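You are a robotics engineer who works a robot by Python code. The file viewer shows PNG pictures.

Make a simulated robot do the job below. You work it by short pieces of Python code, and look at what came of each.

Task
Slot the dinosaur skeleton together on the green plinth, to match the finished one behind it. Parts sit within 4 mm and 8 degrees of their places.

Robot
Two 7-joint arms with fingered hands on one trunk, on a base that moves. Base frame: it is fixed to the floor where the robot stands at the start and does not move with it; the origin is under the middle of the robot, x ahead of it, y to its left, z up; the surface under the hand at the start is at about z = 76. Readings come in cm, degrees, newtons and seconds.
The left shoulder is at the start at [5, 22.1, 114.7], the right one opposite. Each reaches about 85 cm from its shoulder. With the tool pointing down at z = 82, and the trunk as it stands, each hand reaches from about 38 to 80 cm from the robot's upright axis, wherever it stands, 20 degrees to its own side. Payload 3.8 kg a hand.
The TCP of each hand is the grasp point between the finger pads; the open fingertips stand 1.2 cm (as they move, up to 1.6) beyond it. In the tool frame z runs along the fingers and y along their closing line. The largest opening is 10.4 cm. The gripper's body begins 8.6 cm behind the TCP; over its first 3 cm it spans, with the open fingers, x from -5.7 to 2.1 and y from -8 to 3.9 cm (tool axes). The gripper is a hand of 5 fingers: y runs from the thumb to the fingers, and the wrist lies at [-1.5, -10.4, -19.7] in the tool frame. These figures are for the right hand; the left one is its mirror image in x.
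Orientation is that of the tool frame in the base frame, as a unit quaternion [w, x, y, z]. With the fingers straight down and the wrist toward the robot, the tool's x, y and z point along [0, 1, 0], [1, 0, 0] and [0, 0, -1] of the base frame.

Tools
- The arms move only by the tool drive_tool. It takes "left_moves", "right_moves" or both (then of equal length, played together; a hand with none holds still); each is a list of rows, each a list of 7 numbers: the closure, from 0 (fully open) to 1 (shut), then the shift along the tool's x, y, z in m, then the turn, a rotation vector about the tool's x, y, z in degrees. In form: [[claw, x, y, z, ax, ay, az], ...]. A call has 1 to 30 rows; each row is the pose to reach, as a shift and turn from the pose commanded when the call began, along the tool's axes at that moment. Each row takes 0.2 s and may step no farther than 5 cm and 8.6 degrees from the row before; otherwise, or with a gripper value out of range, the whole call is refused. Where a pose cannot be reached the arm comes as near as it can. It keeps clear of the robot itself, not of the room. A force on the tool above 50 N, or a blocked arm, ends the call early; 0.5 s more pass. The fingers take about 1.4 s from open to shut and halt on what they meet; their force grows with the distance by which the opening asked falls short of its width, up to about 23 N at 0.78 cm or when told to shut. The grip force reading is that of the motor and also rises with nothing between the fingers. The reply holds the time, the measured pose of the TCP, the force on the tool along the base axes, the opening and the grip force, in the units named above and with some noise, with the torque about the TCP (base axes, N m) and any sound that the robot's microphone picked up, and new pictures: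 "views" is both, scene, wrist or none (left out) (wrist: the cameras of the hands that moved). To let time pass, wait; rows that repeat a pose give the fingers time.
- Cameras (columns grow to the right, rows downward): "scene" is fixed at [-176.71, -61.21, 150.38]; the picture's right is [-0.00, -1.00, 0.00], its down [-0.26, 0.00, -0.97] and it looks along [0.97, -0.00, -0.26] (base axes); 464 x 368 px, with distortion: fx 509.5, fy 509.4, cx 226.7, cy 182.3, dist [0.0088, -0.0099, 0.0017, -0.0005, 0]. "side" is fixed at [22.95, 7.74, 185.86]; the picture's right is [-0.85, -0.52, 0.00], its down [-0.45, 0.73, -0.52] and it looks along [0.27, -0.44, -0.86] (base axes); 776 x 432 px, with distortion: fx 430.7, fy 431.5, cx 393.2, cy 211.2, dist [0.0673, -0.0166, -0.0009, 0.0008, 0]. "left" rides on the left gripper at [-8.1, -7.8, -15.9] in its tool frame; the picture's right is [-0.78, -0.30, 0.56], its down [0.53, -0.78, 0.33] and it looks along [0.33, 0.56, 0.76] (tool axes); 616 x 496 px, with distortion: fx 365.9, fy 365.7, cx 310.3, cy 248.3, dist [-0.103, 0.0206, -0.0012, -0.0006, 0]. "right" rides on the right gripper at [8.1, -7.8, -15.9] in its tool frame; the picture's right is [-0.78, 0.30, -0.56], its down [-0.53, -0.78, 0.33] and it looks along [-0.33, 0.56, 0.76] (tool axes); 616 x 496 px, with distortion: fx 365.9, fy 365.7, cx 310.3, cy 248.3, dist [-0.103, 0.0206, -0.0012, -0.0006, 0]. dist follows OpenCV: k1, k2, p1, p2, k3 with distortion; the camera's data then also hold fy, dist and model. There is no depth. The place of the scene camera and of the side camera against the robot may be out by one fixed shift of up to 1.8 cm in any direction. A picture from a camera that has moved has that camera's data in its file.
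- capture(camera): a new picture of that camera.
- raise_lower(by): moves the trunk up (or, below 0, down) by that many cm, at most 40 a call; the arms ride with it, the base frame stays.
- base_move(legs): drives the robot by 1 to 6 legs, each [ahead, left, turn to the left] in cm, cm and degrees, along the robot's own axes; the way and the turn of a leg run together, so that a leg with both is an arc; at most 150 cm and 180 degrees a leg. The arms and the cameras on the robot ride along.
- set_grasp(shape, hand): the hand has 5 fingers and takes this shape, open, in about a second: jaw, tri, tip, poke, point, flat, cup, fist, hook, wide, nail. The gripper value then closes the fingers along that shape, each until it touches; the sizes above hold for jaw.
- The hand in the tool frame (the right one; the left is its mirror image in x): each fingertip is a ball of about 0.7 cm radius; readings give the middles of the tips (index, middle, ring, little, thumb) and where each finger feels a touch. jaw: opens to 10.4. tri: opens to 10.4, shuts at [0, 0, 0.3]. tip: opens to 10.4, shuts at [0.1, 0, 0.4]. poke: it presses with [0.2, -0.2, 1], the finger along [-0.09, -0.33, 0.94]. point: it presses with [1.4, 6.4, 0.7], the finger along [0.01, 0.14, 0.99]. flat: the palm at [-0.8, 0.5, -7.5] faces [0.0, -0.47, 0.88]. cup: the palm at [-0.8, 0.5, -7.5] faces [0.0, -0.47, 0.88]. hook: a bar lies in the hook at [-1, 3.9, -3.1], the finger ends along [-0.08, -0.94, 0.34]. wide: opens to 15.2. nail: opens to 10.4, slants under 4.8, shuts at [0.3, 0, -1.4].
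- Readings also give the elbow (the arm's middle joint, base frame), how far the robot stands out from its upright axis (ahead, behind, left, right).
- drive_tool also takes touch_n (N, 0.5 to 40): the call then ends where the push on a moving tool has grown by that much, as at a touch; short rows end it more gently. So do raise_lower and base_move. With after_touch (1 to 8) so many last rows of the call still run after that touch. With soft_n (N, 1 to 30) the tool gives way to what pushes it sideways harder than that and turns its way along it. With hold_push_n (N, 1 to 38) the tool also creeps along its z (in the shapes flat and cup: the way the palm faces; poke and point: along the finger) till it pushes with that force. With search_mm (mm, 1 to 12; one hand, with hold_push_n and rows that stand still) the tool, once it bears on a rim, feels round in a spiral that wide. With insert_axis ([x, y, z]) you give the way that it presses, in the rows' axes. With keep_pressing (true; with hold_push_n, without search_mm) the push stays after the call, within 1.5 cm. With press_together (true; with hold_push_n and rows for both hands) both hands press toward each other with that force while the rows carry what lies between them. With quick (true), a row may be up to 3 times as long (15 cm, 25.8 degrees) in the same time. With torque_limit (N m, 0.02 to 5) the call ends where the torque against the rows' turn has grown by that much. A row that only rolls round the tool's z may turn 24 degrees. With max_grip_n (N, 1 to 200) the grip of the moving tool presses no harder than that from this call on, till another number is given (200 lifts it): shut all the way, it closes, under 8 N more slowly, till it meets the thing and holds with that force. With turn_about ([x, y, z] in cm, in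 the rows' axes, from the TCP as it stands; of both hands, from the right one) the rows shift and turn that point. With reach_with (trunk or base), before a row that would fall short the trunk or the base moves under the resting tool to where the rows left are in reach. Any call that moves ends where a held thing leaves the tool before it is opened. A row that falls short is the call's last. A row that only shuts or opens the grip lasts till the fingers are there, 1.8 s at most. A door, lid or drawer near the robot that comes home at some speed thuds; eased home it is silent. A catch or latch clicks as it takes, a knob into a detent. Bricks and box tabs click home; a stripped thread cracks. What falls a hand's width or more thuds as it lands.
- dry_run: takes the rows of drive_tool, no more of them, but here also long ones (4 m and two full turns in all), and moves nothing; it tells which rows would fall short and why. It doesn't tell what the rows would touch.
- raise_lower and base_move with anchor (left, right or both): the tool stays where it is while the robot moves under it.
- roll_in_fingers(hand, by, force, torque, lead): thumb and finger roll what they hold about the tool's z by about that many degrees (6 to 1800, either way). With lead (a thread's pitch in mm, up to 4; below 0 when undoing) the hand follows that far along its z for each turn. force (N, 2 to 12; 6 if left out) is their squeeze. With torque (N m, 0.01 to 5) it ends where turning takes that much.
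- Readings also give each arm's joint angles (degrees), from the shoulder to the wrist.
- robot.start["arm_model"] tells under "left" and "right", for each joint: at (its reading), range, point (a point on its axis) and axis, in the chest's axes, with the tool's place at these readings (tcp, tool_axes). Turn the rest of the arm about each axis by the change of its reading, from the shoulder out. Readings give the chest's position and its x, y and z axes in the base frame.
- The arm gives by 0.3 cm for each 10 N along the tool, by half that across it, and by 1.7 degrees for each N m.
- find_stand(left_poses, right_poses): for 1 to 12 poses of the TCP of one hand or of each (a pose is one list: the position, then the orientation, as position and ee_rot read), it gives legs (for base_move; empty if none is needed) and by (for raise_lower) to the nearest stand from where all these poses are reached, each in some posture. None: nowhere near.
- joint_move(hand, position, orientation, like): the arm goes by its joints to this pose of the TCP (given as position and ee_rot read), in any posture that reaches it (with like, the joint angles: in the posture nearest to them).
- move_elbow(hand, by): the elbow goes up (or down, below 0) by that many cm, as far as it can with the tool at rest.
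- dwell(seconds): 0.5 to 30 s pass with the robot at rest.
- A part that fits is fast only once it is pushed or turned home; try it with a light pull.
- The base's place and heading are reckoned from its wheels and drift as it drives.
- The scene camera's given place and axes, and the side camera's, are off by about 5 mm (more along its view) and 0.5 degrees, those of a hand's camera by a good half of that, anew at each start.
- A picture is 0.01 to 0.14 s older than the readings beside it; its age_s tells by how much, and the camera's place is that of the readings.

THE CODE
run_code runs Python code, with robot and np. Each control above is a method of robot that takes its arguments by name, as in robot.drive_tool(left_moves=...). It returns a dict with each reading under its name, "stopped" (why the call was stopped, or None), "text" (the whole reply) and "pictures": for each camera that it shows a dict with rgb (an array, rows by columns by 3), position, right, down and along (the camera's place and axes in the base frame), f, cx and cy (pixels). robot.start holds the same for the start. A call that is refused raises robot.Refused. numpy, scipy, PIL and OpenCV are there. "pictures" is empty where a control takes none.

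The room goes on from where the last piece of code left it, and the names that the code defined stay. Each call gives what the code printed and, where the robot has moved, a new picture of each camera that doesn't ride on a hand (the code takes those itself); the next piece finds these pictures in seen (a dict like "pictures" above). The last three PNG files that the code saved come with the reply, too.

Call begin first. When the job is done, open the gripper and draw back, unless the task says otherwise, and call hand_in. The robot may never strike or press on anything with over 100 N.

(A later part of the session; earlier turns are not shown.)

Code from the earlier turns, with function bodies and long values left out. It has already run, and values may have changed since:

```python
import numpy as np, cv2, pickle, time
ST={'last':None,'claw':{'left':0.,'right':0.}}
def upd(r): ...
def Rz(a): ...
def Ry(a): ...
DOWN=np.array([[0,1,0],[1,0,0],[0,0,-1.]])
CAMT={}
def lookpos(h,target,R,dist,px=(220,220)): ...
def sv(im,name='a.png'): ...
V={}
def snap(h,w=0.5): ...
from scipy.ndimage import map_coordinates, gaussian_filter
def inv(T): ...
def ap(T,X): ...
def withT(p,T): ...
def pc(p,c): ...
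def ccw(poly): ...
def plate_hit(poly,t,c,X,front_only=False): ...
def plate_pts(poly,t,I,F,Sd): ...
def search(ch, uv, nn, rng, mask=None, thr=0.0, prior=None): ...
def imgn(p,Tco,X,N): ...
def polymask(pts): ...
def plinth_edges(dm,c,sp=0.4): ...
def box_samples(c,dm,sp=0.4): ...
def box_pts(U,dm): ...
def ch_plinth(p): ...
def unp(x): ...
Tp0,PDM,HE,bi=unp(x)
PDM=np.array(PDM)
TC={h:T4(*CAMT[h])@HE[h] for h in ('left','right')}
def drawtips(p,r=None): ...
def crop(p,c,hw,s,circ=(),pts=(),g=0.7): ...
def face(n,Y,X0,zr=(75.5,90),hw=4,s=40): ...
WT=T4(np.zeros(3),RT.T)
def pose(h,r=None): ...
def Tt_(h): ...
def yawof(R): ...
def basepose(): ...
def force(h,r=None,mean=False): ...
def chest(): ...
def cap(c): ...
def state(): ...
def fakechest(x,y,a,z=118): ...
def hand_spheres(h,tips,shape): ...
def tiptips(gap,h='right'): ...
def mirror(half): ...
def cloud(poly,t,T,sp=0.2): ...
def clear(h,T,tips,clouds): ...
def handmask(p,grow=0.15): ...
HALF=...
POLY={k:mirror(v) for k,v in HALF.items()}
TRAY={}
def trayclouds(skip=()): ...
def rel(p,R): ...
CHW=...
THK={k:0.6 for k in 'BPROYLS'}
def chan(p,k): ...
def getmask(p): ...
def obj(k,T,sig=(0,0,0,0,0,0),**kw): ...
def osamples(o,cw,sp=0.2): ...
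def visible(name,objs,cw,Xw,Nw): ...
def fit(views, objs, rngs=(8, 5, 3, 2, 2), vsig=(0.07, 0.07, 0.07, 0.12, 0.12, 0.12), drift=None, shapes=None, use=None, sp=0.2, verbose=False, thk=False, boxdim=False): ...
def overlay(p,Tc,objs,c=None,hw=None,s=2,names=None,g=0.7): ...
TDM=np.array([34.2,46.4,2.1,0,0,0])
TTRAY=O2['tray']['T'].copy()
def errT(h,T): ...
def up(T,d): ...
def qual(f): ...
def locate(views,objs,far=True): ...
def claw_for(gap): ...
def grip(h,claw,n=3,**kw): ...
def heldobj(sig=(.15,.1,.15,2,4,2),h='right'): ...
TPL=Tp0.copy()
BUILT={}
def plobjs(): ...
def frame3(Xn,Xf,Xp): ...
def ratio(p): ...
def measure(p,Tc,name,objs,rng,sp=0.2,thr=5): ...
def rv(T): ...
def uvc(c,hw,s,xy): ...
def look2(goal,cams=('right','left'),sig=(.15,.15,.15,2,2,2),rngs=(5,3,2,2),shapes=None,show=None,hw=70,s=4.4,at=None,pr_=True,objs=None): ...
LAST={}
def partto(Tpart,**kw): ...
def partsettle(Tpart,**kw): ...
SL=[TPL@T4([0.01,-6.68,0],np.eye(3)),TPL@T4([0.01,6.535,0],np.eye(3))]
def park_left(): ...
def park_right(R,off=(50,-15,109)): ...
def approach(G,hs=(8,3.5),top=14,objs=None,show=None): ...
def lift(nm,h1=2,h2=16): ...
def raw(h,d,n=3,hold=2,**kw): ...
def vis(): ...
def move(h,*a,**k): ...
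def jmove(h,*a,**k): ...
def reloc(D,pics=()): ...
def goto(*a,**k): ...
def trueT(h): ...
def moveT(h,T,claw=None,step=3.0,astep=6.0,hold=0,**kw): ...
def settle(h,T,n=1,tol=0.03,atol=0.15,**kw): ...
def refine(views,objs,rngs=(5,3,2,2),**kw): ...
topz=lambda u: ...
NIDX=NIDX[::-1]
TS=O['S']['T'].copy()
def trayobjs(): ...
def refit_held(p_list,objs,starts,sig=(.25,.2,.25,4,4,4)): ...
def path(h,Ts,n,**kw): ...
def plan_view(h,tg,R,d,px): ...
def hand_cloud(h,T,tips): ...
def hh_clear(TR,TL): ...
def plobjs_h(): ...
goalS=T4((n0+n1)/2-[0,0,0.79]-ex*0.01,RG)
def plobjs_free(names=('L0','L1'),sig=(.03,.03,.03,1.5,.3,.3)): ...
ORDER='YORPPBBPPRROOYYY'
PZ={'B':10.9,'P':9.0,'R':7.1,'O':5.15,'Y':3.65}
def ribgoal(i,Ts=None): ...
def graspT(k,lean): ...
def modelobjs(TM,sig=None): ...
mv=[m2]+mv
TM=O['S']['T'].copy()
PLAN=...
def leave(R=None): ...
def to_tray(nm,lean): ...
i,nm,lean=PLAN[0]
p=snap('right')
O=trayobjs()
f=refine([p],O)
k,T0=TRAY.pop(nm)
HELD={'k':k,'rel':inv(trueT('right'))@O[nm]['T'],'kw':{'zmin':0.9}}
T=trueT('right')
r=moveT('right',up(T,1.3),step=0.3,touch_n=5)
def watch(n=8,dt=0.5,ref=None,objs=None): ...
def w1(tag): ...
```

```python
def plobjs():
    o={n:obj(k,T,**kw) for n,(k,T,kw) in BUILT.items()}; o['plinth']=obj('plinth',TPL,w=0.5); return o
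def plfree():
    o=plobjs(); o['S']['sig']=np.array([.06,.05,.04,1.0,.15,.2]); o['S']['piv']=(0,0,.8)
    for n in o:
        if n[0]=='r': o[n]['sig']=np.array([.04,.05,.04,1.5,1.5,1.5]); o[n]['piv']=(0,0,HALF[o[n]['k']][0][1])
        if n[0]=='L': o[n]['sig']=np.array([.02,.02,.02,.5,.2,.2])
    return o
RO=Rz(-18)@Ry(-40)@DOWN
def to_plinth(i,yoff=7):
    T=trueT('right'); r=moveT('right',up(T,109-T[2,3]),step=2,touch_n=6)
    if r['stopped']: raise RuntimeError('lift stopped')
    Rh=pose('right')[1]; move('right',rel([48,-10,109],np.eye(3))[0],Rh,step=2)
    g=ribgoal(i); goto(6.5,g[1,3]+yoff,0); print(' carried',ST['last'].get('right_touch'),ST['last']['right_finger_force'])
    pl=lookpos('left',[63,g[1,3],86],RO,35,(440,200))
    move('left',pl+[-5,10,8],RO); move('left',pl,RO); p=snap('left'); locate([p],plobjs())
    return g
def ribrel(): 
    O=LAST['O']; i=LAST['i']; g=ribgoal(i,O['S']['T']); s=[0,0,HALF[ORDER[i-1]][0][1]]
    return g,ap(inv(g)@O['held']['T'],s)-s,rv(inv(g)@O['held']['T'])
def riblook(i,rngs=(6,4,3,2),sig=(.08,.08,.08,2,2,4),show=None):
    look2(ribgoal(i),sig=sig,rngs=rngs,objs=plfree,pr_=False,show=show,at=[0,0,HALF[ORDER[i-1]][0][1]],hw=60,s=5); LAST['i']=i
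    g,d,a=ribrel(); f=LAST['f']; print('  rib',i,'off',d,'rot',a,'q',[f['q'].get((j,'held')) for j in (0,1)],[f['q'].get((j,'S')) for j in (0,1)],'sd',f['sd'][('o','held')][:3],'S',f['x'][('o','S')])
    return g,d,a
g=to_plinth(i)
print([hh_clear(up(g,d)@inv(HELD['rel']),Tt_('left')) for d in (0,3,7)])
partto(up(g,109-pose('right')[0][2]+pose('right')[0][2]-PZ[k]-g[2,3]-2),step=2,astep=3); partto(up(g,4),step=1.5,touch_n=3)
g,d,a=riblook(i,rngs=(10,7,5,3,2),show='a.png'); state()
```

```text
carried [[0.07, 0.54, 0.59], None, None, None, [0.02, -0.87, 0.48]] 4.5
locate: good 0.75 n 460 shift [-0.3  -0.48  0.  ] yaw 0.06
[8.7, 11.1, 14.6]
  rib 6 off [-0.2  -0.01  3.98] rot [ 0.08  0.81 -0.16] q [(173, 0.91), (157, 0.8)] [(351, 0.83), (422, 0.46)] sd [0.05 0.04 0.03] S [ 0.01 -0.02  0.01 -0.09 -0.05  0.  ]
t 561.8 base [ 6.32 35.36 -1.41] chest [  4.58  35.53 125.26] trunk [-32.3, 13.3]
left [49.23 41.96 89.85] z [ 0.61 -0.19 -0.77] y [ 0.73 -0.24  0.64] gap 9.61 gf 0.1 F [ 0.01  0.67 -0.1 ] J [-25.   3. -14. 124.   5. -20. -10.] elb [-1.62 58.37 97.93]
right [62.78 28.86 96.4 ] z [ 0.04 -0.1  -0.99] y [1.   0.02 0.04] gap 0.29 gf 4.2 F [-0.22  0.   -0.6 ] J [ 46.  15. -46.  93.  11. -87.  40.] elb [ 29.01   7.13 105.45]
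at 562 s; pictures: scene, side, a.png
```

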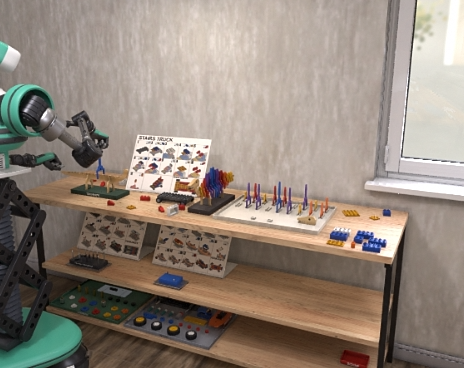

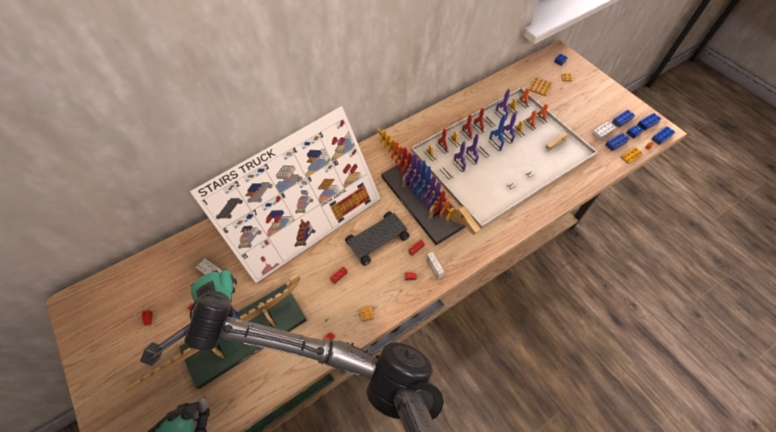

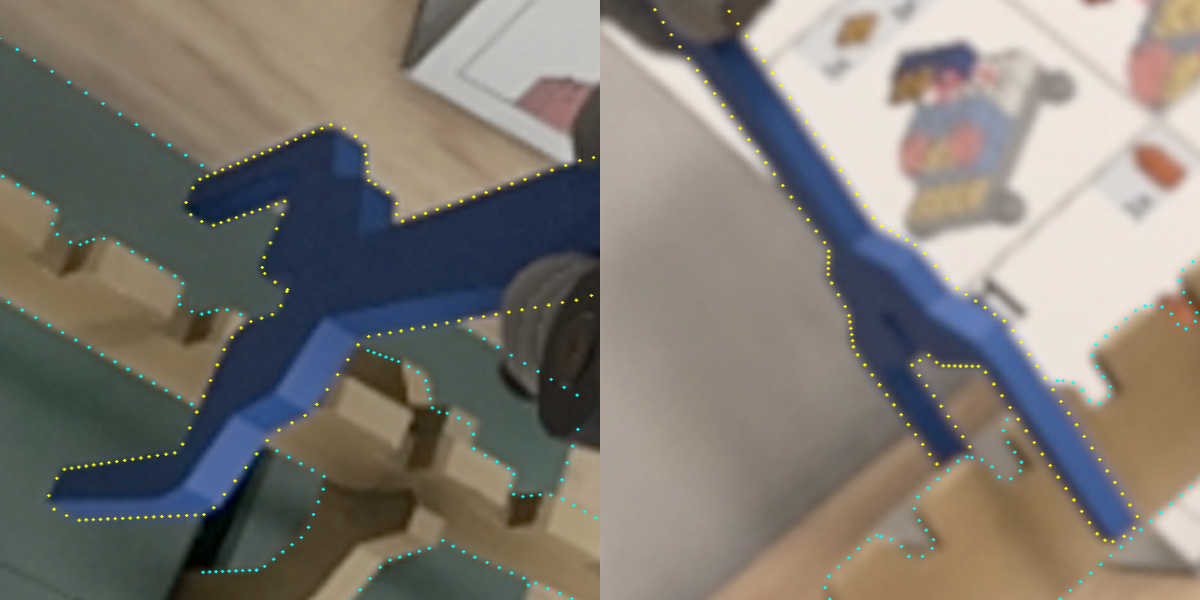

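```python
for hgt in (2.4,2.4,1.2,0.6,0.1):
    r=partto(up(g,hgt),step=0.3,astep=1,touch_n=2.5,hold=1); print(hgt,force('right'))
    g,d,a=riblook(i,show='a.png')
    if r['stopped']: break
```

```text
2.4 [0.   0.22 1.4 ]
  rib 6 off [-0.07  0.09  2.4 ] rot [0.05 0.07 0.03] q [(174, 0.82), (142, 0.74)] [(344, 0.87), (417, 0.46)] sd [0.04 0.04 0.03] S [ 0.   -0.01  0.01 -0.21 -0.08 -0.02]
2.4 [0.27 0.35 0.2 ]
  rib 6 off [ 0.06 -0.04  2.39] rot [-0.44 -0.61  0.05] q [(174, 0.82), (142, 0.82)] [(341, 0.84), (418, 0.45)] sd [0.04 0.04 0.03] S [ 0.01 -0.01  0.   -0.29 -0.01 -0.03]
1.2 [-0.73 -0.79 -0.5 ]
  rib 6 off [-0.03  0.02  1.19] rot [-0.24  0.11  0.09] q [(166, 0.78), (140, 0.86)] [(331, 0.86), (411, 0.45)] sd [0.04 0.03 0.03] S [-0.   -0.01  0.01 -0.22 -0.07 -0.  ]
0.6 [ 0.04 -0.09  0.2 ]
  rib 6 off [0.02 0.03 0.62] rot [-0.39 -0.19  0.1 ] q [(158, 0.7), (139, 0.81)] [(318, 0.85), (411, 0.45)] sd [0.04 0.03 0.03] S [-0.   -0.    0.01 -0.28 -0.07  0.01]
0.1 [ 0.22 -0.45  0.  ]
  rib 6 off [0.01 0.02 0.11] rot [ 0.56 -0.19  0.22] q [(153, 0.72), (140, 0.9)] [(309, 0.89), (412, 0.45)] sd [0.04 0.03 0.03] S [ 0.   -0.01  0.01 -0.29 -0.04  0.  ]
at 570 s; pictures: scene, side, a.png
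```

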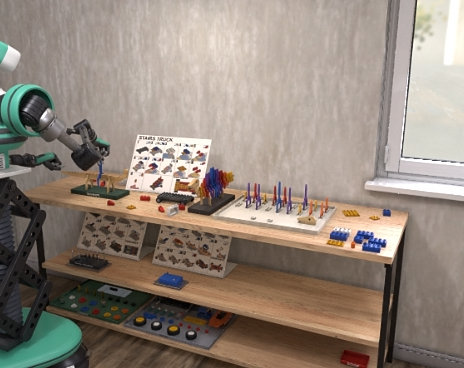

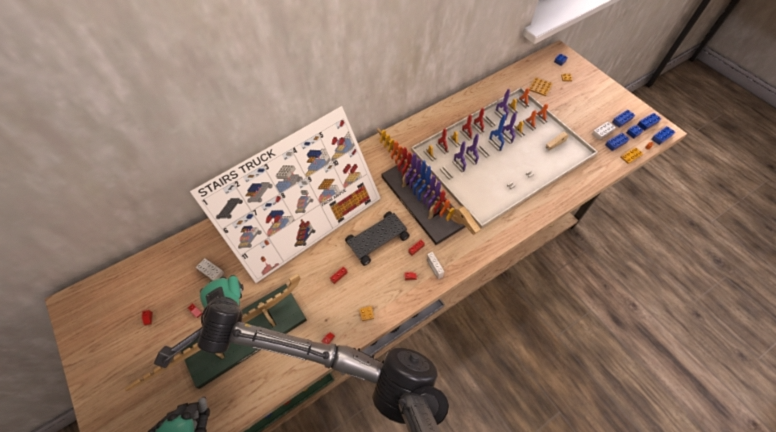

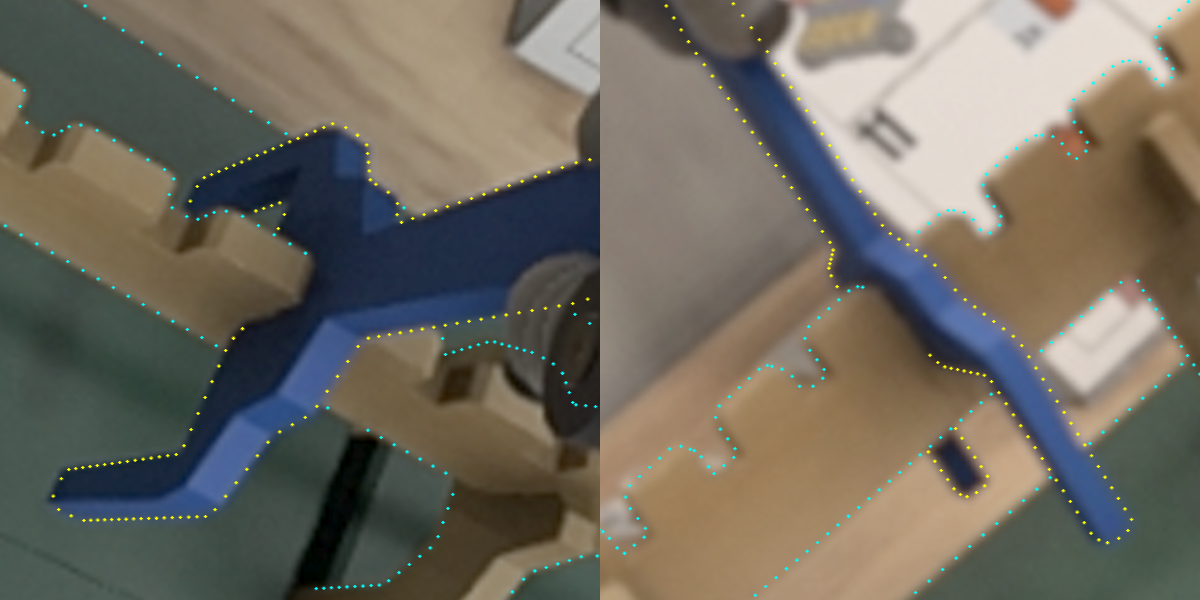

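```python
def release(i,g,show='a.png',down=0.0):
    r=partto(up(g,down),step=0.1,touch_n=2.5,hold=1)
    Tl=trueT('right')@HELD['rel']; k=ORDER[i-1]
    grip('right',0.71,3); T=trueT('right'); moveT('right',up(T,4.5),step=0.8,touch_n=3)
    upd(robot.dwell(seconds=1)); vs=[cap('right'),cap('left')]
    O=plfree(); n='r%d'%i; O[n]=obj(k,Tl,(.1,.1,.15,3,3,3),piv=(0,0,HALF[k][0][1])); f=refine(vs,O,rngs=(8,5,3,2,2))
    g=ribgoal(i,O['S']['T']); s=[0,0,HALF[k][0][1]]; D=inv(g)@O[n]['T']; d=ap(D,s)-s
    print('  PLACED',i,k,'off',d,'rot',rv(D),[f['q'].get((j,n)) for j in (0,1)],'spine',(inv(goalS)@O['S']['T'])[:3,3],rv(inv(goalS)@O['S']['T']))
    BUILT[n]=(k,O[n]['T'],{})
    for m in BUILT:
        if m=='S' or m[0]=='r': BUILT[m]=(BUILT[m][0],O[m]['T'],BUILT[m][2])
    if show: sv(np.hstack([overlay(p,Tc,O,ap(g,[0,0,HALF[k][0][1]+1.5]),90,3.2) for p,Tc in zip(vs,f['Tc'])]),show)
    return d,rv(D)
release(i,g,down=-0.03)
```

```text
PLACED 6 B off [ 0.01  0.01 -0.04] rot [-0.56  0.12  0.13] [(194, 0.76), (179, 0.79)] spine [-0.02 -0.01 -0.01] [ 1.36  0.08 -0.07]
at 576 s; pictures: scene, side, a.png
```

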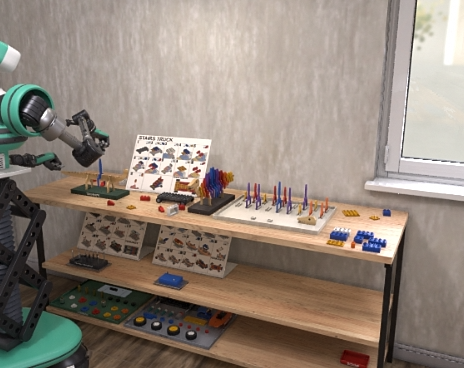

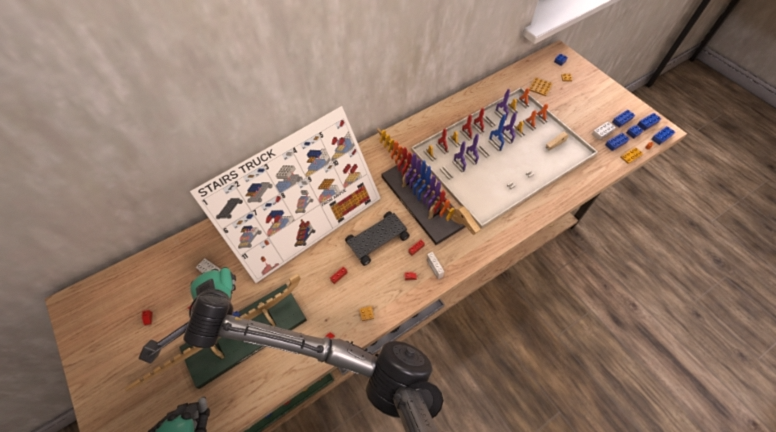

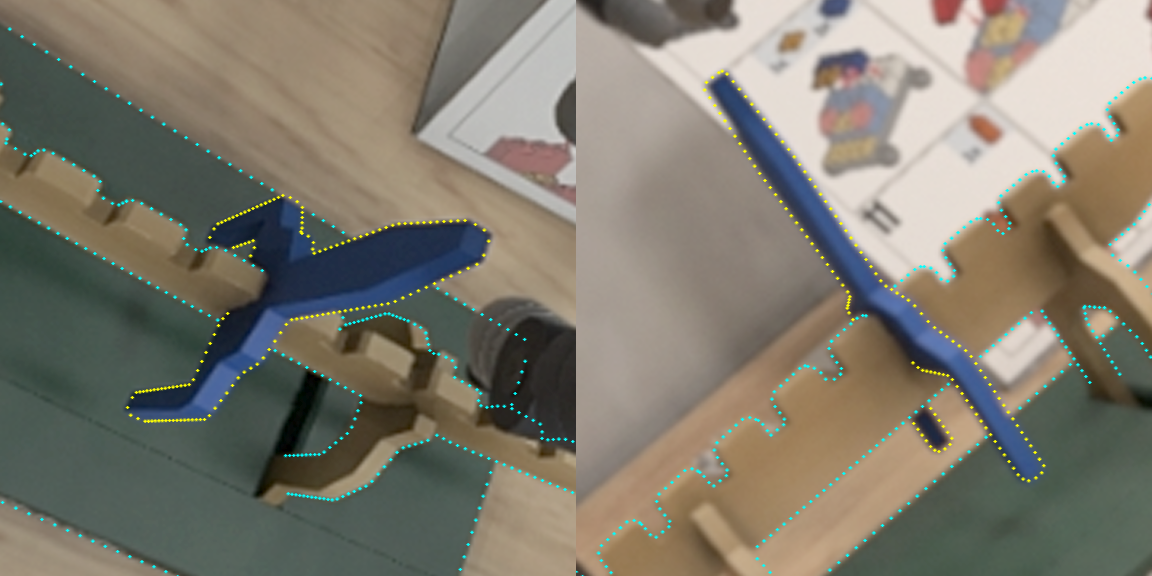

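```python
def savestate(): pickle.dump((POLY,HALF,THK,TRAY,BUILT,TS,TPL,SL,TTRAY,TDM,PDM,HE,CAMT,NIDX,WT,HELD,TM),open('state.pkl','wb'))
def approach(G,hs=(7,3.2),top=10,objs=None,show=None):
    objs=objs or trayobjs
    moveT('right',up(G,top))
    for d in hs:
        r=moveT('right',up(G,d),step=1.5,touch_n=4)
        if r['stopped']: raise RuntimeError('touched')
        p=snap('right'); O=objs(); f=refine([p],O); e=settle('right',up(G,d),tol=0.06,atol=.3)
        if qual(f)[1]<0.6: raise RuntimeError('poor fit %s'%(qual(f),))
    r=moveT('right',G,step=0.7,touch_n=4)
    if r['stopped']: raise RuntimeError('touched')
    p=snap('right'); O=objs(); f=refine([p],O); print(' at grasp',qual(f),*settle('right',G,touch_n=4))
    if show: sv(overlay(p,f['Tc'][0],O,G[:3,3],90,4),show)
def pinch(nm,F=4):
    global HELD,T0
    r=grip('right',1.0,4,max_grip_n=F)
    p=snap('right',1.0); O=trayobjs(); O[nm]['sig']=np.array([.2,.2,.1,2,2,2.]); f=refine([p],O); r=ST['last']
    print(' pinched',r['right_fingertips'][0],r['right_fingertips'][4],r.get('right_touch'),r['right_finger_force'],f['x'][('o',nm)],f['q'].get((0,nm)))
    t=r.get('right_touch')
    if not t or t[0] is None or t[4] is None: raise RuntimeError('no two-sided touch')
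    k,T0=TRAY.pop(nm)
    HELD={'k':k,'rel':inv(trueT('right'))@O[nm]['T'],'kw':{}}
    T=trueT('right'); r=moveT('right',up(T,1.3),step=0.3,touch_n=5)
    if r['stopped']: raise RuntimeError('lift stopped')
    for j in range(2):
        upd(robot.dwell(seconds=1.5))
        D=look2(T0,cams=('right',),sig=(.08,.08,.08,3,3,4),objs=trayobjs,rngs=(8,5,3,2,2),pr_=False); q=LAST['f']['q'].get((0,'held')); pa=ap(inv(HELD['rel']),[0.06,0,.35])
        print(' lifted',rv(D),'pinch at',pa,q)
    if q is None or q[1]<0.6 or np.abs(rv(D)).max()>12 or abs(pa[1])>0.2: raise RuntimeError('doubtful hold')
def fetch(i,nm,lean):
    leave(); grip('right',0.71,1)
    G=to_tray(nm,lean); approach(G); pinch(nm)
def hover(i):
    g=to_plinth(i); k=ORDER[i-1]
    partto(up(g,96.8-g[2,3]),step=2,astep=3)
    g,d,a=riblook(i,rngs=(10,7,5,3,2)) if False else (g,0,0)
    r=partto(up(g,7),step=1.5,touch_n=3)
    g,d,a=riblook(i,rngs=(10,7,5,3,2))
    if r['stopped'] or np.abs(d[:2]).max()>0.8: raise RuntimeError('hover problem')
    return g
def insert(i,g,down=0.0,show='a.png'):
    r=partto(up(g,3.0),step=0.8,astep=1.5,touch_n=2.5,hold=1); g,d,a=riblook(i)
    for j in range(4):
        r=partto(up(g,2.35),step=0.3,astep=1,touch_n=2.5,hold=1); g,d,a=riblook(i)
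        if r['stopped']: raise RuntimeError('touched')
        if abs(d[0])<0.13 and abs(d[1])<0.09 and np.abs(a).max()<2.5: break
    else: raise RuntimeError('no alignment')
    for hgt in (1.3,0.55,0.15):
        r=partto(up(g,hgt),step=0.25,astep=1,touch_n=2.5,hold=1); g,d,a=riblook(i)
        S=inv(goalS)@LAST['O']['S']['T']
        if r['stopped'] or abs(d[2]-hgt)>0.2 or abs(d[0])>0.2 or abs(d[1])>0.18 or np.abs(a).max()>4 or abs(rv(S)[1])>0.7:
            riblook(i,show=show); raise RuntimeError('insertion problem')
    out=release(i,g,show=show,down=down); savestate(); return out
def do(n,down=0.0,show='a.png'):
    i,nm,lean=PLAN[n]; print('== rib',i,nm); fetch(i,nm,lean); g=hover(i); return insert(i,g,down,show)
do(1)
```

```text
== rib 5 f2
locate: good 0.9 n 624 shift [0.02 0.91 0.  ] yaw 0.07
 at grasp (639, 0.89) [-0.05 -0.12  0.01] [-0.21  0.25 -0.01]
 pinched [0.14, 1.11, 0.33] [-0.03, -1.46, 0.32] [[0.06, 0.62, 0.42], None, None, None, [-0.04, -0.87, 0.49]] 4.3 [ 0.19 -0.01  0.03  0.27 -1.27  1.02] (106, 0.93)
 lifted [ 0.4  -3.63 -0.14] pinch at [0.14 0.1  9.06] (137, 0.93)
 lifted [ 0.19 -3.68  0.06] pinch at [0.15 0.09 9.07] (138, 0.92)
 carried [[0.08, 0.6, 0.58], None, None, None, [-0.07, -0.91, 0.46]] 4.4
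locate: good 0.75 n 549 shift [ 0.02 -0.67  0.  ] yaw 0.16
  rib 5 off [-0.13  0.1   6.99] rot [-0.49  2.01  0.75] q [(120, 0.57), (140, 0.48)] [(320, 0.73), (417, 0.58)] sd [0.05 0.04 0.04] S [ 0.01  0.01  0.02  0.24 -0.14  0.02]
  rib 5 off [-0.1   0.07  2.93] rot [ 0.26  0.53 -1.  ] q [(94, 0.61), (118, 0.41)] [(270, 0.79), (406, 0.47)] sd [0.05 0.04 0.04] S [ 0.02 -0.    0.02 -0.01 -0.09  0.01]
  rib 5 off [-0.02 -0.05  2.36] rot [-0.32 -0.45 -0.41] q [(95, 0.56), (111, 0.41)] [(276, 0.83), (406, 0.49)] sd [0.05 0.04 0.04] S [ 0.03  0.    0.02 -0.06 -0.09  0.01]
  rib 5 off [0.11 0.03 1.28] rot [-0.16 -1.41  1.25] q [(84, 0.54), (101, 0.43)] [(276, 0.84), (402, 0.47)] sd [0.05 0.04 0.05] S [ 0.03  0.    0.02 -0.04 -0.07 -0.01]
  rib 5 off [-0.02  0.03  0.54] rot [0.4  0.19 0.63] q [(75, 0.61), (102, 0.46)] [(264, 0.77), (401, 0.48)] sd [0.04 0.04 0.05] S [ 0.01  0.01  0.03  0.13 -0.08 -0.05]
  rib 5 off [-0.03  0.07  0.18] rot [0.38 0.31 0.51] q [(75, 0.63), (100, 0.5)] [(233, 0.85), (403, 0.48)] sd [0.04 0.04 0.05] S [-0.    0.02  0.03  0.06 -0.07 -0.04]
  PLACED 5 P off [-0.04  0.04  0.02] rot [-0.48  0.18  0.11] [(109, 0.69), (142, 0.48)] spine [-0.02  0.    0.  ] [ 1.68 -0.03 -0.07]
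at 644 s; pictures: scene, side, a.png
```

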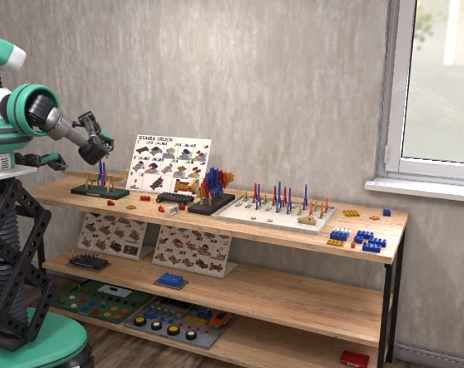

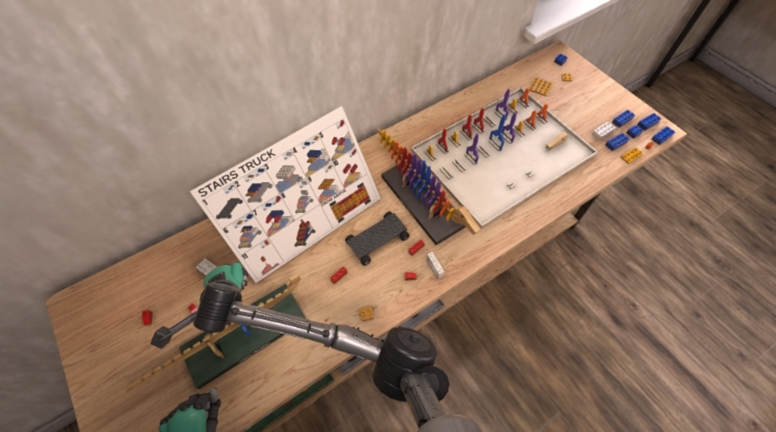

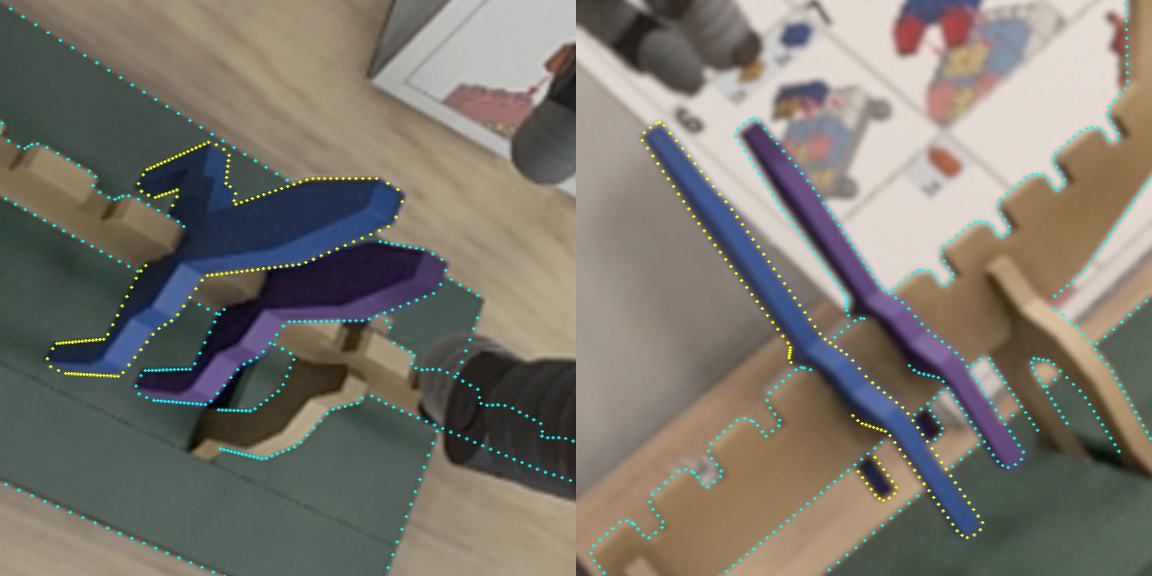

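```python
_measure1=measure
def normch(p,k):
    key='chn_'+k
    if key not in p:
        f=gaussian_filter(p['rgb'].astype(np.float32),(0.55,0.55,0)); p[key]=100*(f@np.array(CHW[k],np.float32))/(f.mean(2)+25)
    return p[key]
def measure(p,Tc,name,objs,rng,sp=0.2,thr=5):
    k=objs[name]['k']; s=_measure1(p,Tc,name,objs,rng,sp,thr)
    if s is not None and k in ('B','P','R','O','Y'):
        Q,ok,st=search(normch(p,k),s['uv'],s['nn'],rng,getmask(p),thr=4)
        u=ok&~s['ok']; s['Q'][u]=Q[u]; s['ok']=s['ok']|ok
    return s
do(2)
```

```text
== rib 4 f3
locate: good 0.94 n 558 shift [-0.42  0.88  0.  ] yaw -0.05
 at grasp (673, 0.98) [ 0.02 -0.06 -0.09] [ 0.38 -0.04  0.01]
 pinched [0.06, 1.18, 0.35] [0.0, -1.34, 0.28] [[0.15, 0.78, 0.44], None, None, None, [-0.06, -0.84, 0.25]] 4.0 [-0.15 -0.03  0.03  0.22  1.6   0.74] (104, 0.98)
 lifted [0.26 1.61 0.41] pinch at [-0.03  0.03  8.96] (142, 0.99)
 lifted [0.31 1.67 0.37] pinch at [-0.04  0.03  8.95] (143, 0.99)
 carried [[0.07, 0.74, 0.39], None, None, None, [0.0, -0.88, 0.22]] 3.6
locate: good 0.71 n 608 shift [ 0.25 -0.18  0.  ] yaw 0.23
  rib 4 off [0.09 0.02 6.98] rot [-0.07 -1.16 -0.03] q [(141, 0.94), (141, 0.46)] [(260, 0.8), (404, 0.55)] sd [0.04 0.04 0.04] S [ 0.    0.    0.02 -0.19  0.   -0.02]
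  rib 4 off [-0.28 -0.12  3.06] rot [-1.3   2.54 -1.96] q [(102, 0.95), (123, 0.68)] [(220, 0.82), (399, 0.53)] sd [0.04 0.03 0.04] S [ 0.   -0.    0.01 -0.04 -0.01  0.05]
  rib 4 off [0.07 0.03 2.32] rot [ 0.17 -0.36  0.14] q [(99, 0.94), (113, 0.69)] [(259, 0.82), (396, 0.5)] sd [0.04 0.04 0.04] S [-0.    0.    0.01 -0.14  0.01  0.03]
  rib 4 off [ 0.02 -0.04  1.31] rot [-0.51 -0.05 -0.68] q [(96, 0.93), (102, 0.61)] [(234, 0.81), (392, 0.53)] sd [0.04 0.04 0.04] S [-0.01 -0.    0.01 -0.2   0.02  0.03]
  rib 4 off [ 0.04 -0.08  0.56] rot [-0.52 -0.75 -0.66] q [(85, 0.91), (104, 0.55)] [(231, 0.82), (392, 0.53)] sd [0.04 0.04 0.04] S [ 0.   -0.    0.01 -0.18  0.02  0.03]
  rib 4 off [ 0.03 -0.11  0.11] rot [-0.86 -0.63 -0.54] q [(84, 0.88), (107, 0.55)] [(234, 0.76), (394, 0.5)] sd [0.04 0.03 0.04] S [ 0.01 -0.    0.02 -0.21  0.02  0.08]
  PLACED 4 P off [ 0.01 -0.09 -0.09] rot [-1.02  0.15 -0.25] [(126, 0.95), (149, 0.54)] spine [-0.02  0.    0.01] [ 1.56 -0.04  0.  ]
at 713 s; pictures: scene, side, a.png
```

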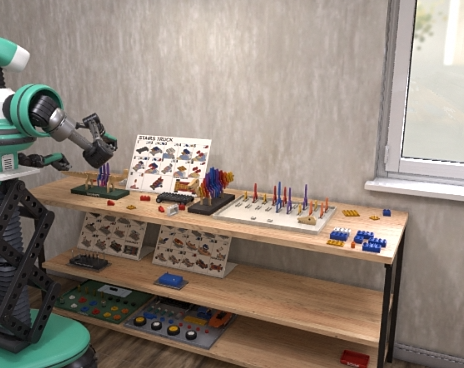

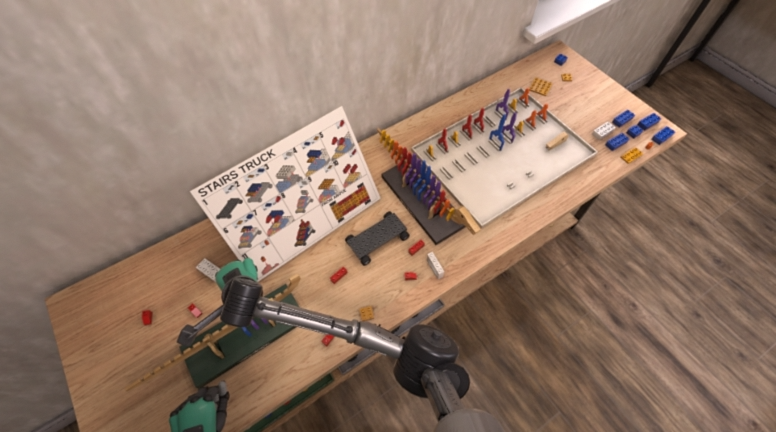

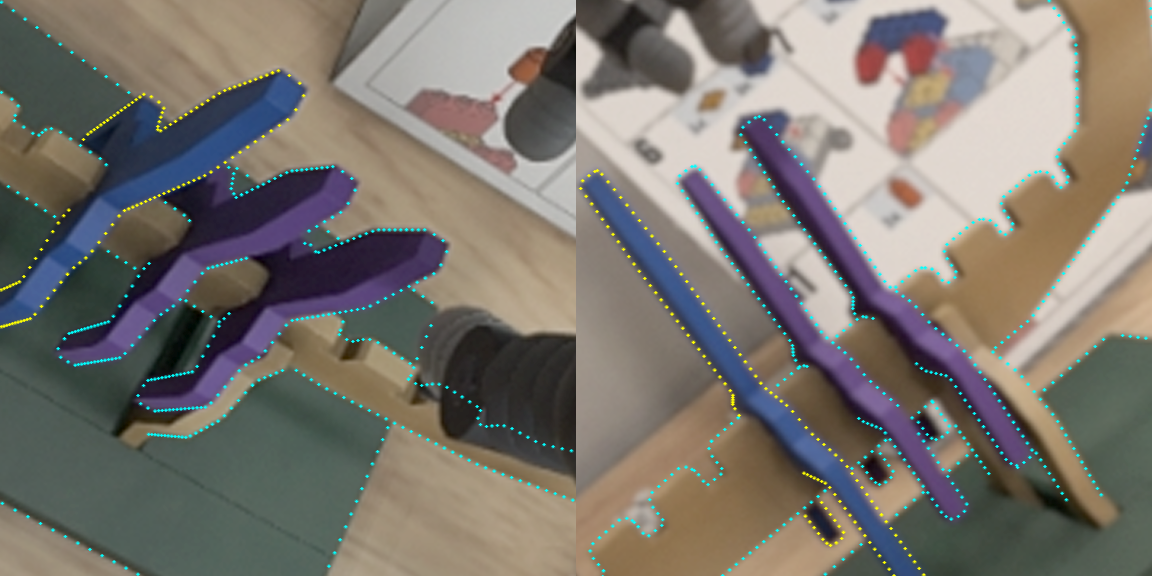

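```python
do(3)
```

```text
== rib 3 b2
locate: good 0.86 n 552 shift [-0.14  0.49  0.  ] yaw -0.06
 at grasp (344, 0.78) [-0.02  0.04  0.05] [-0.05 -0.23 -0.07]
 pinched [0.15, 0.95, 0.4] [-0.02, -1.48, 0.33] [[0.12, 0.53, 0.39], None, None, None, [0.04, -0.91, 0.29]] 4.4 [ 0.02  0.02  0.03  0.29 -0.18  1.01] (69, 0.94)
 lifted [ 0.39 -0.09  1.02] pinch at [ 0.09 -0.03  7.06] (104, 0.88)
 lifted [ 0.35 -0.13  1.07] pinch at [ 0.1  -0.03  7.05] (104, 0.91)
 carried [[0.21, 0.46, 0.37], None, None, None, [-0.05, -0.87, 0.31]] 4.3
locate: good 0.72 n 632 shift [ 0.13 -1.01  0.  ] yaw 0.26
  rib 3 off [-0.14 -0.08  7.  ] rot [-0.75  0.8  -1.11] q [(104, 0.88), (109, 0.57)] [(211, 0.73), (398, 0.57)] sd [0.05 0.03 0.04] S [-0.01  0.   -0.01  0.22  0.01 -0.01]
  rib 3 off [-0.    0.06  2.97] rot [-0.01 -0.2  -1.12] q [(84, 0.76), (96, 0.59)] [(188, 0.73), (387, 0.52)] sd [0.04 0.03 0.05] S [-0.02  0.01 -0.   -0.01  0.01 -0.03]
  rib 3 off [0.04 0.03 2.35] rot [-0.11 -0.17  0.19] q [(82, 0.78), (90, 0.56)] [(192, 0.7), (386, 0.52)] sd [0.04 0.03 0.05] S [-0.03  0.02  0.   -0.23  0.01 -0.04]
  rib 3 off [-0.07 -0.06  1.29] rot [-0.18  0.1  -0.46] q [(79, 0.81), (80, 0.54)] [(163, 0.71), (380, 0.53)] sd [0.04 0.03 0.05] S [-0.02  0.01 -0.   -0.13  0.02 -0.06]
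  rib 3 off [ 0.04 -0.06  0.58] rot [-0.76 -0.29 -1.08] q [(67, 0.81), (72, 0.4)] [(160, 0.76), (379, 0.51)] sd [0.04 0.03 0.05] S [-0.02  0.02 -0.01 -0.14  0.01 -0.11]
  rib 3 off [ 0.05 -0.04  0.12] rot [-0.55 -0.86 -0.51] q [(66, 0.83), (70, 0.44)] [(165, 0.67), (380, 0.51)] sd [0.04 0.03 0.05] S [-0.03  0.02  0.   -0.22  0.05 -0.12]
  PLACED 3 R off [-0.    0.03 -0.02] rot [-0.31 -0.36  0.75] [(101, 0.98), (103, 0.5)] spine [-0.02  0.01  0.01] [ 1.89 -0.05 -0.02]
at 781 s; pictures: scene, side, a.png
```

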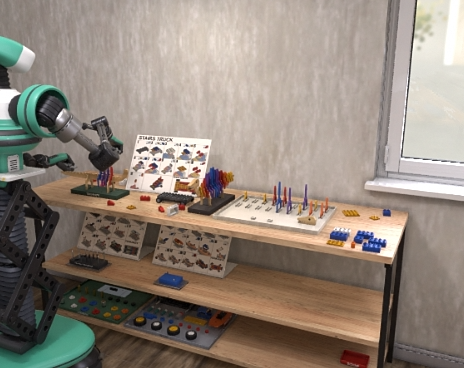

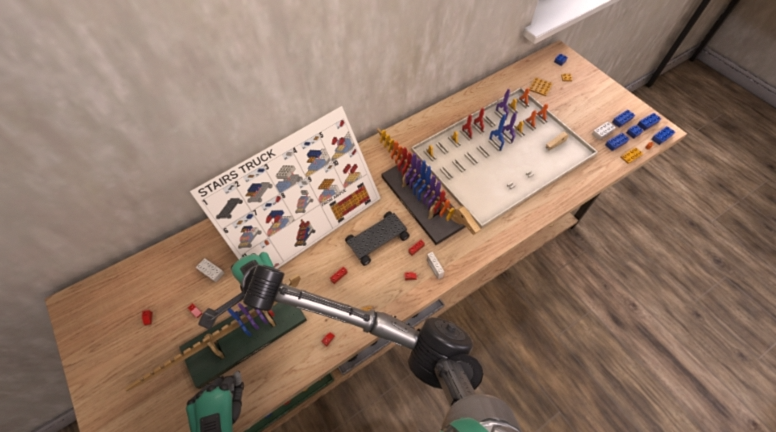

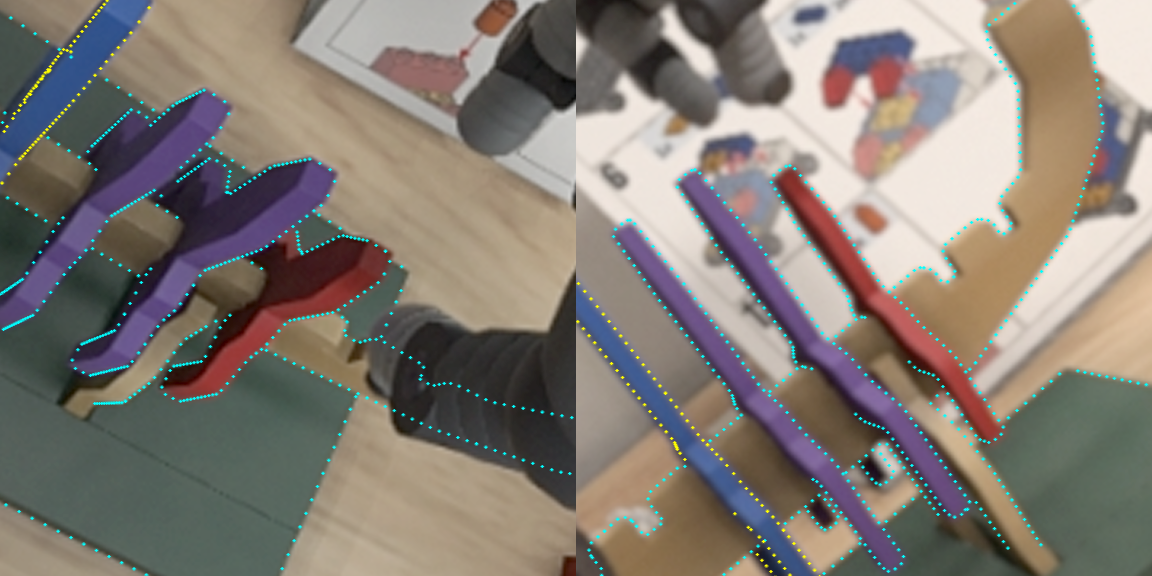

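```python
do(4,down=0.05)
```

```text
== rib 2 f8
locate: good 0.98 n 567 shift [-0.57  0.25  0.  ] yaw -0.16
 at grasp (673, 0.96) [-0.02 -0.02  0.08] [-0.18 -0.05  0.08]
 pinched [0.15, 1.3, 0.38] [0.03, -1.25, 0.34] [[-0.09, 0.81, 0.3], None, None, None, [0.03, -0.66, 0.3]] 3.8 [0.12 0.   0.03 0.19 0.65 0.78] (42, 0.98)
 lifted [-0.29  0.71  1.76] pinch at [-0.13 -0.    5.02] (81, 0.72)
 lifted [-0.34  0.79  1.64] pinch at [-0.13 -0.01  5.01] (80, 0.71)
 carried [[-0.02, 0.79, 0.29], None, None, None, [-0.02, -0.7, 0.28]] 4.2
locate: good 0.73 n 658 shift [-1.06 -0.86  0.  ] yaw 0.36
  rib 2 off [-0.01  0.1   7.07] rot [-0.7   0.21 -2.83] q [(80, 0.65), (60, 0.73)] [(168, 0.8), (345, 0.51)] sd [0.05 0.04 0.04] S [-0.02 -0.    0.   -0.37 -0.01 -0.  ]
  rib 2 off [-0.1   0.02  3.03] rot [-0.42  1.16 -1.38] q [(65, 0.63), (65, 0.66)] [(128, 0.7), (336, 0.46)] sd [0.04 0.04 0.05] S [-0.02 -0.   -0.   -0.06  0.    0.05]
  rib 2 off [-0.01 -0.06  2.4 ] rot [-0.39 -0.25  0.11] q [(64, 0.66), (61, 0.62)] [(130, 0.82), (341, 0.45)] sd [0.04 0.04 0.05] S [-0.02 -0.   -0.01 -0.21  0.    0.01]
  rib 2 off [-0.01 -0.01  1.32] rot [-0.19  0.36 -0.58] q [(54, 0.76), (49, 0.67)] [(120, 0.81), (330, 0.47)] sd [0.04 0.03 0.05] S [-0.01  0.   -0.01 -0.01  0.02  0.05]
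  rib 2 off [-0.06 -0.01  0.48] rot [-1.13  0.59 -1.49] q [(47, 0.77), (46, 0.52)] [(118, 0.71), (326, 0.48)] sd [0.04 0.03 0.05] S [-0.03 -0.    0.   -0.21  0.04  0.15]
  rib 2 off [-0.02 -0.04  0.16] rot [-0.76  0.8  -0.85] q [(51, 0.78), (45, 0.47)] [(120, 0.76), (322, 0.45)] sd [0.04 0.03 0.05] S [-0.02  0.    0.   -0.24  0.04  0.18]
  PLACED 2 O off [-0.04  0.01 -0.01] rot [-1.45 -0.62 -0.9 ] [(80, 0.88), (73, 0.47)] spine [-0.04  0.01  0.01] [ 1.88 -0.03  0.22]
at 854 s; pictures: scene, side, a.png
```

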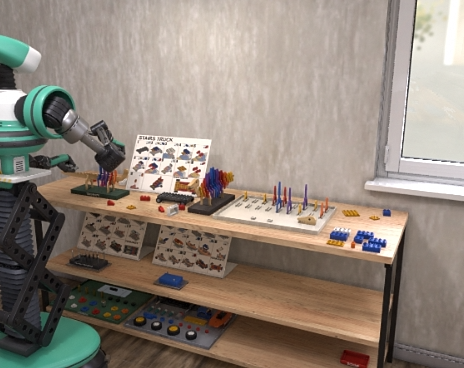

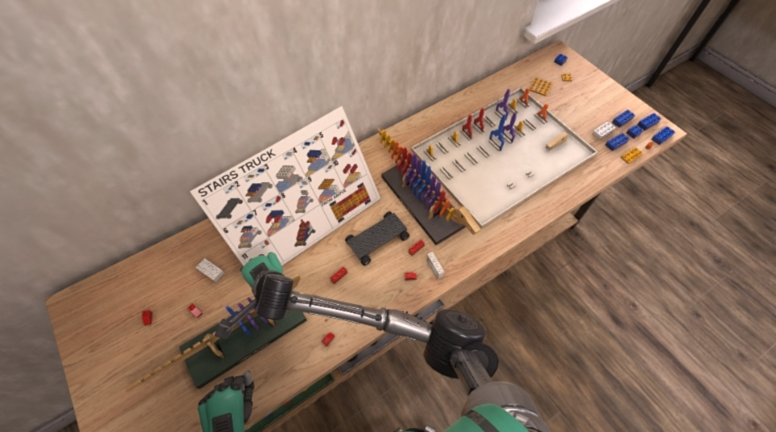

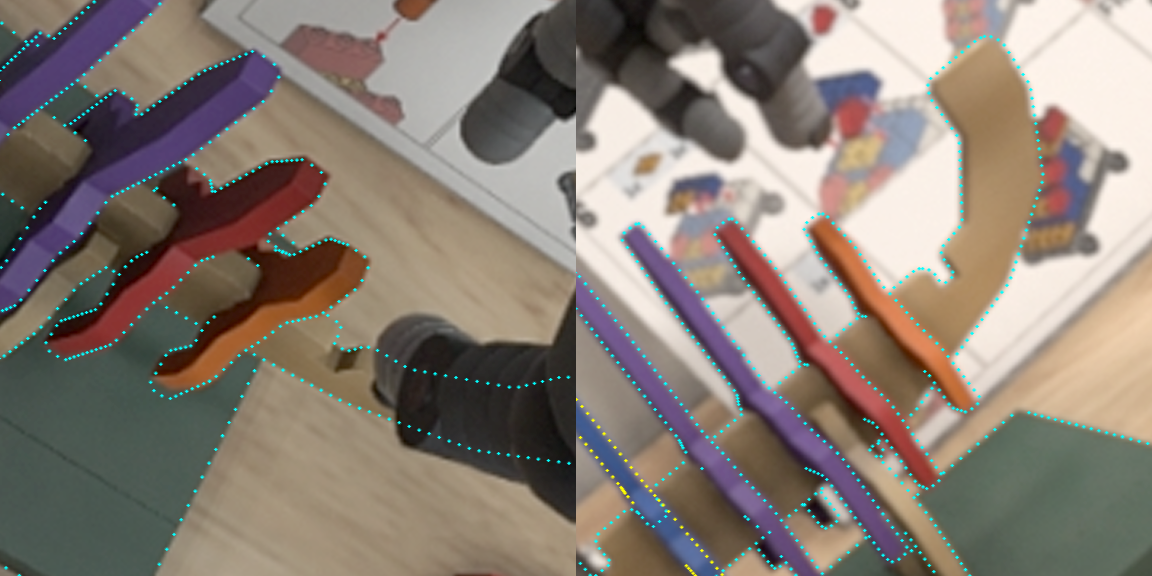

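```python
i,nm,lean=PLAN[5]
try: fetch(i,nm,lean)
except RuntimeError as e: print('ERR',e)
p=LAST['vs'][0]; sv(np.hstack([overlay(p,LAST['f']['Tc'][0],LAST['O'],ap(LAST['O']['held']['T'],[0,0,2]),45,7),crop(p,pc(p,ap(inv(LAST['f']['Tc'][0])@LAST['O']['held']['T'],[[0,0,2]]))[0],45,7)]))
```

```text
locate: good 0.98 n 572 shift [-0.23 -0.03  0.  ] yaw -0.23
 at grasp (624, 0.91) [-0.04  0.09  0.01] [-0.18  0.05  0.3 ]
 pinched [0.21, 0.79, 0.42] [0.02, -1.34, 0.27] [[0.13, 0.19, 0.31], None, None, None, [0.05, -1.01, 0.24]] 3.9 [-0.21 -0.18  0.    0.09  0.24  0.39] (14, 0.64)
 lifted [1.19 2.08 1.91] pinch at [0.24 0.08 3.62] (52, 0.65)
 lifted [0.77 3.21 3.06] pinch at [0.19 0.04 3.62] (52, 0.69)
at 885 s; pictures: scene, side, a.png
```

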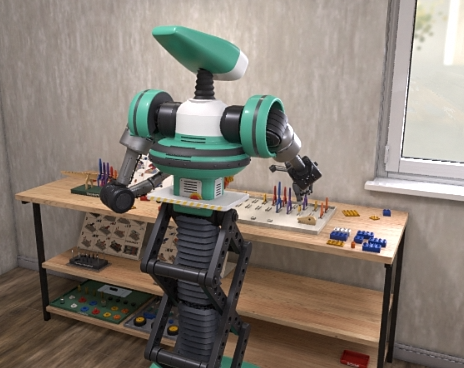

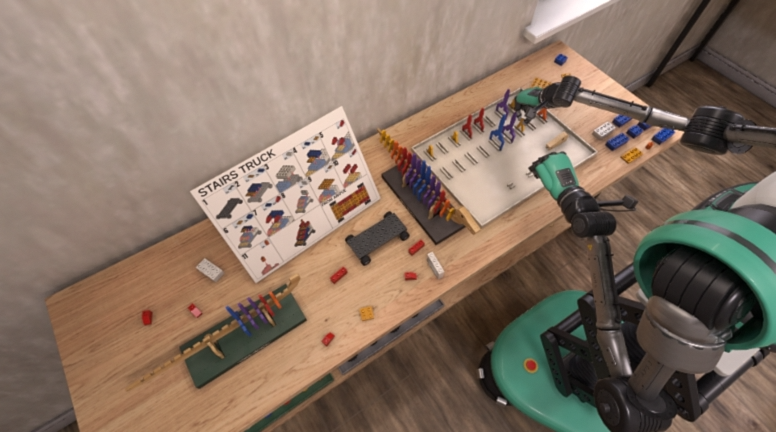

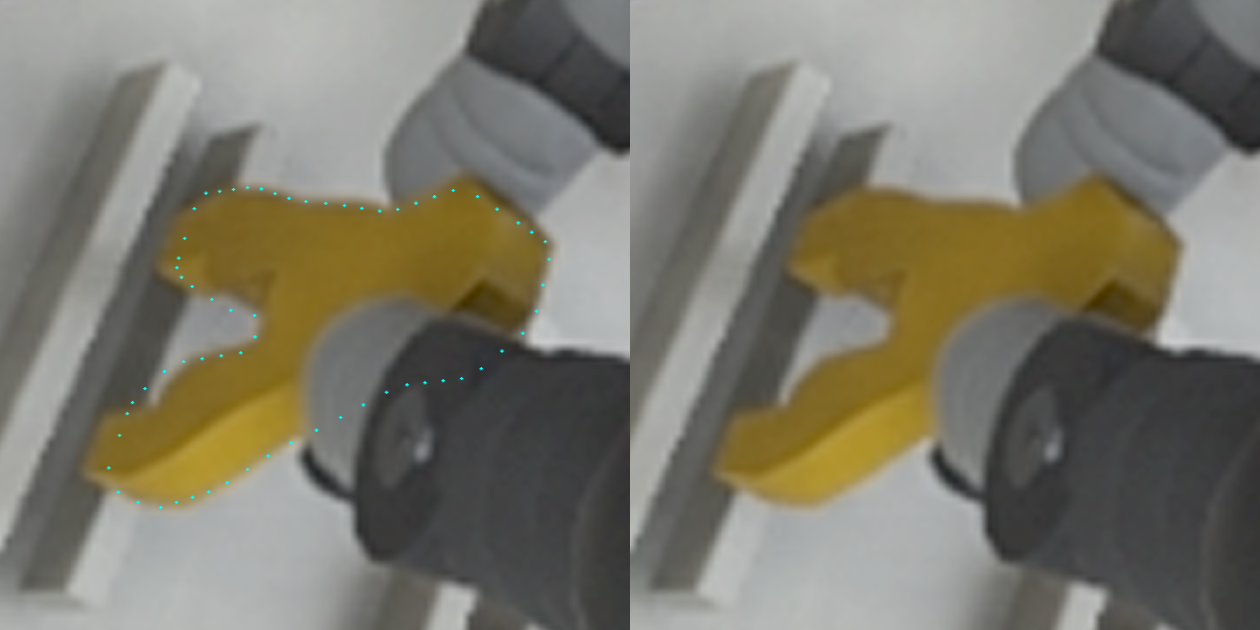

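```python
HALF['Y']=np.array([(.36,1.56),(.36,.75),(.6,.42),(.74,.42),(.74,-.25),(1.3,-.25),(1.4,.85),(0.95,1.6),(.85,2.2),(.6,2.95),(.75,3.8),(.3,4.45)]); POLY['Y']=mirror(HALF['Y'])
ph=withT(LAST['vs'][0],LAST['f']['Tc'][0])
O={'held':obj('Y',LAST['O']['held']['T'],(.15,.1,.1,2,3,3),piv=(0,0,3.6))}
OM=modelobjs(TM); 
for n,o in OM.items():
    if o['k']=='Y': o['sig']=np.array([.05,.05,.1,1,1,1]); o['piv']=(0,0,1.5)
    else: o['occ']=True
O.update(OM)
for n in ('b1','b3','b8'): O[n]=obj('Y',TRAY[n][1],(.05,.05,.02,.5,.1,.5),zmin=0.9)
for n,(k_,T_) in TRAY.items():
    if n not in O: O[n]=obj(k_,T_,occ=True)
vv=[ph]+mv+[V[n] for n in ('s4','s5','sp3','sp4')]
f=fit(vv,O,rngs=(4,3,3,2,2),vsig=(.03,.03,.03,.05,.05,.05),shapes={'Y':0.1},sp=0.12)
print(np.round(HALF['Y'],2).tolist(),f['q'][(0,'held')],[f['x'][('o','r%d'%j)][2].round(2) for j in (1,14,15,16)])
HELD['rel']=inv(f['Tc'][0]@inv(TC['right']))@O['held']['T']; print(ap(inv(HELD['rel']),[0.06,0,.35]),rv(O['held']['T']))
sv(overlay(ph,f['Tc'][0],O,ap(O['held']['T'],[0,0,2]),45,6,names=['held']),'b.png')
```

```text
[[0.42, 1.64], [0.44, 0.77], [0.65, 0.45], [0.74, 0.41], [0.8, -0.28], [1.26, -0.29], [1.31, 0.75], [1.0, 1.61], [0.85, 2.2], [0.61, 3.01], [0.65, 3.89], [0.3, 4.43]] (90, 0.4) [np.float64(-0.07), np.float64(-0.03), np.float64(-0.04), np.float64(-0.05)]
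[ 0.01 -0.04  3.98] [-0.71  5.99  3.18]
at 885 s; pictures: b.png
```

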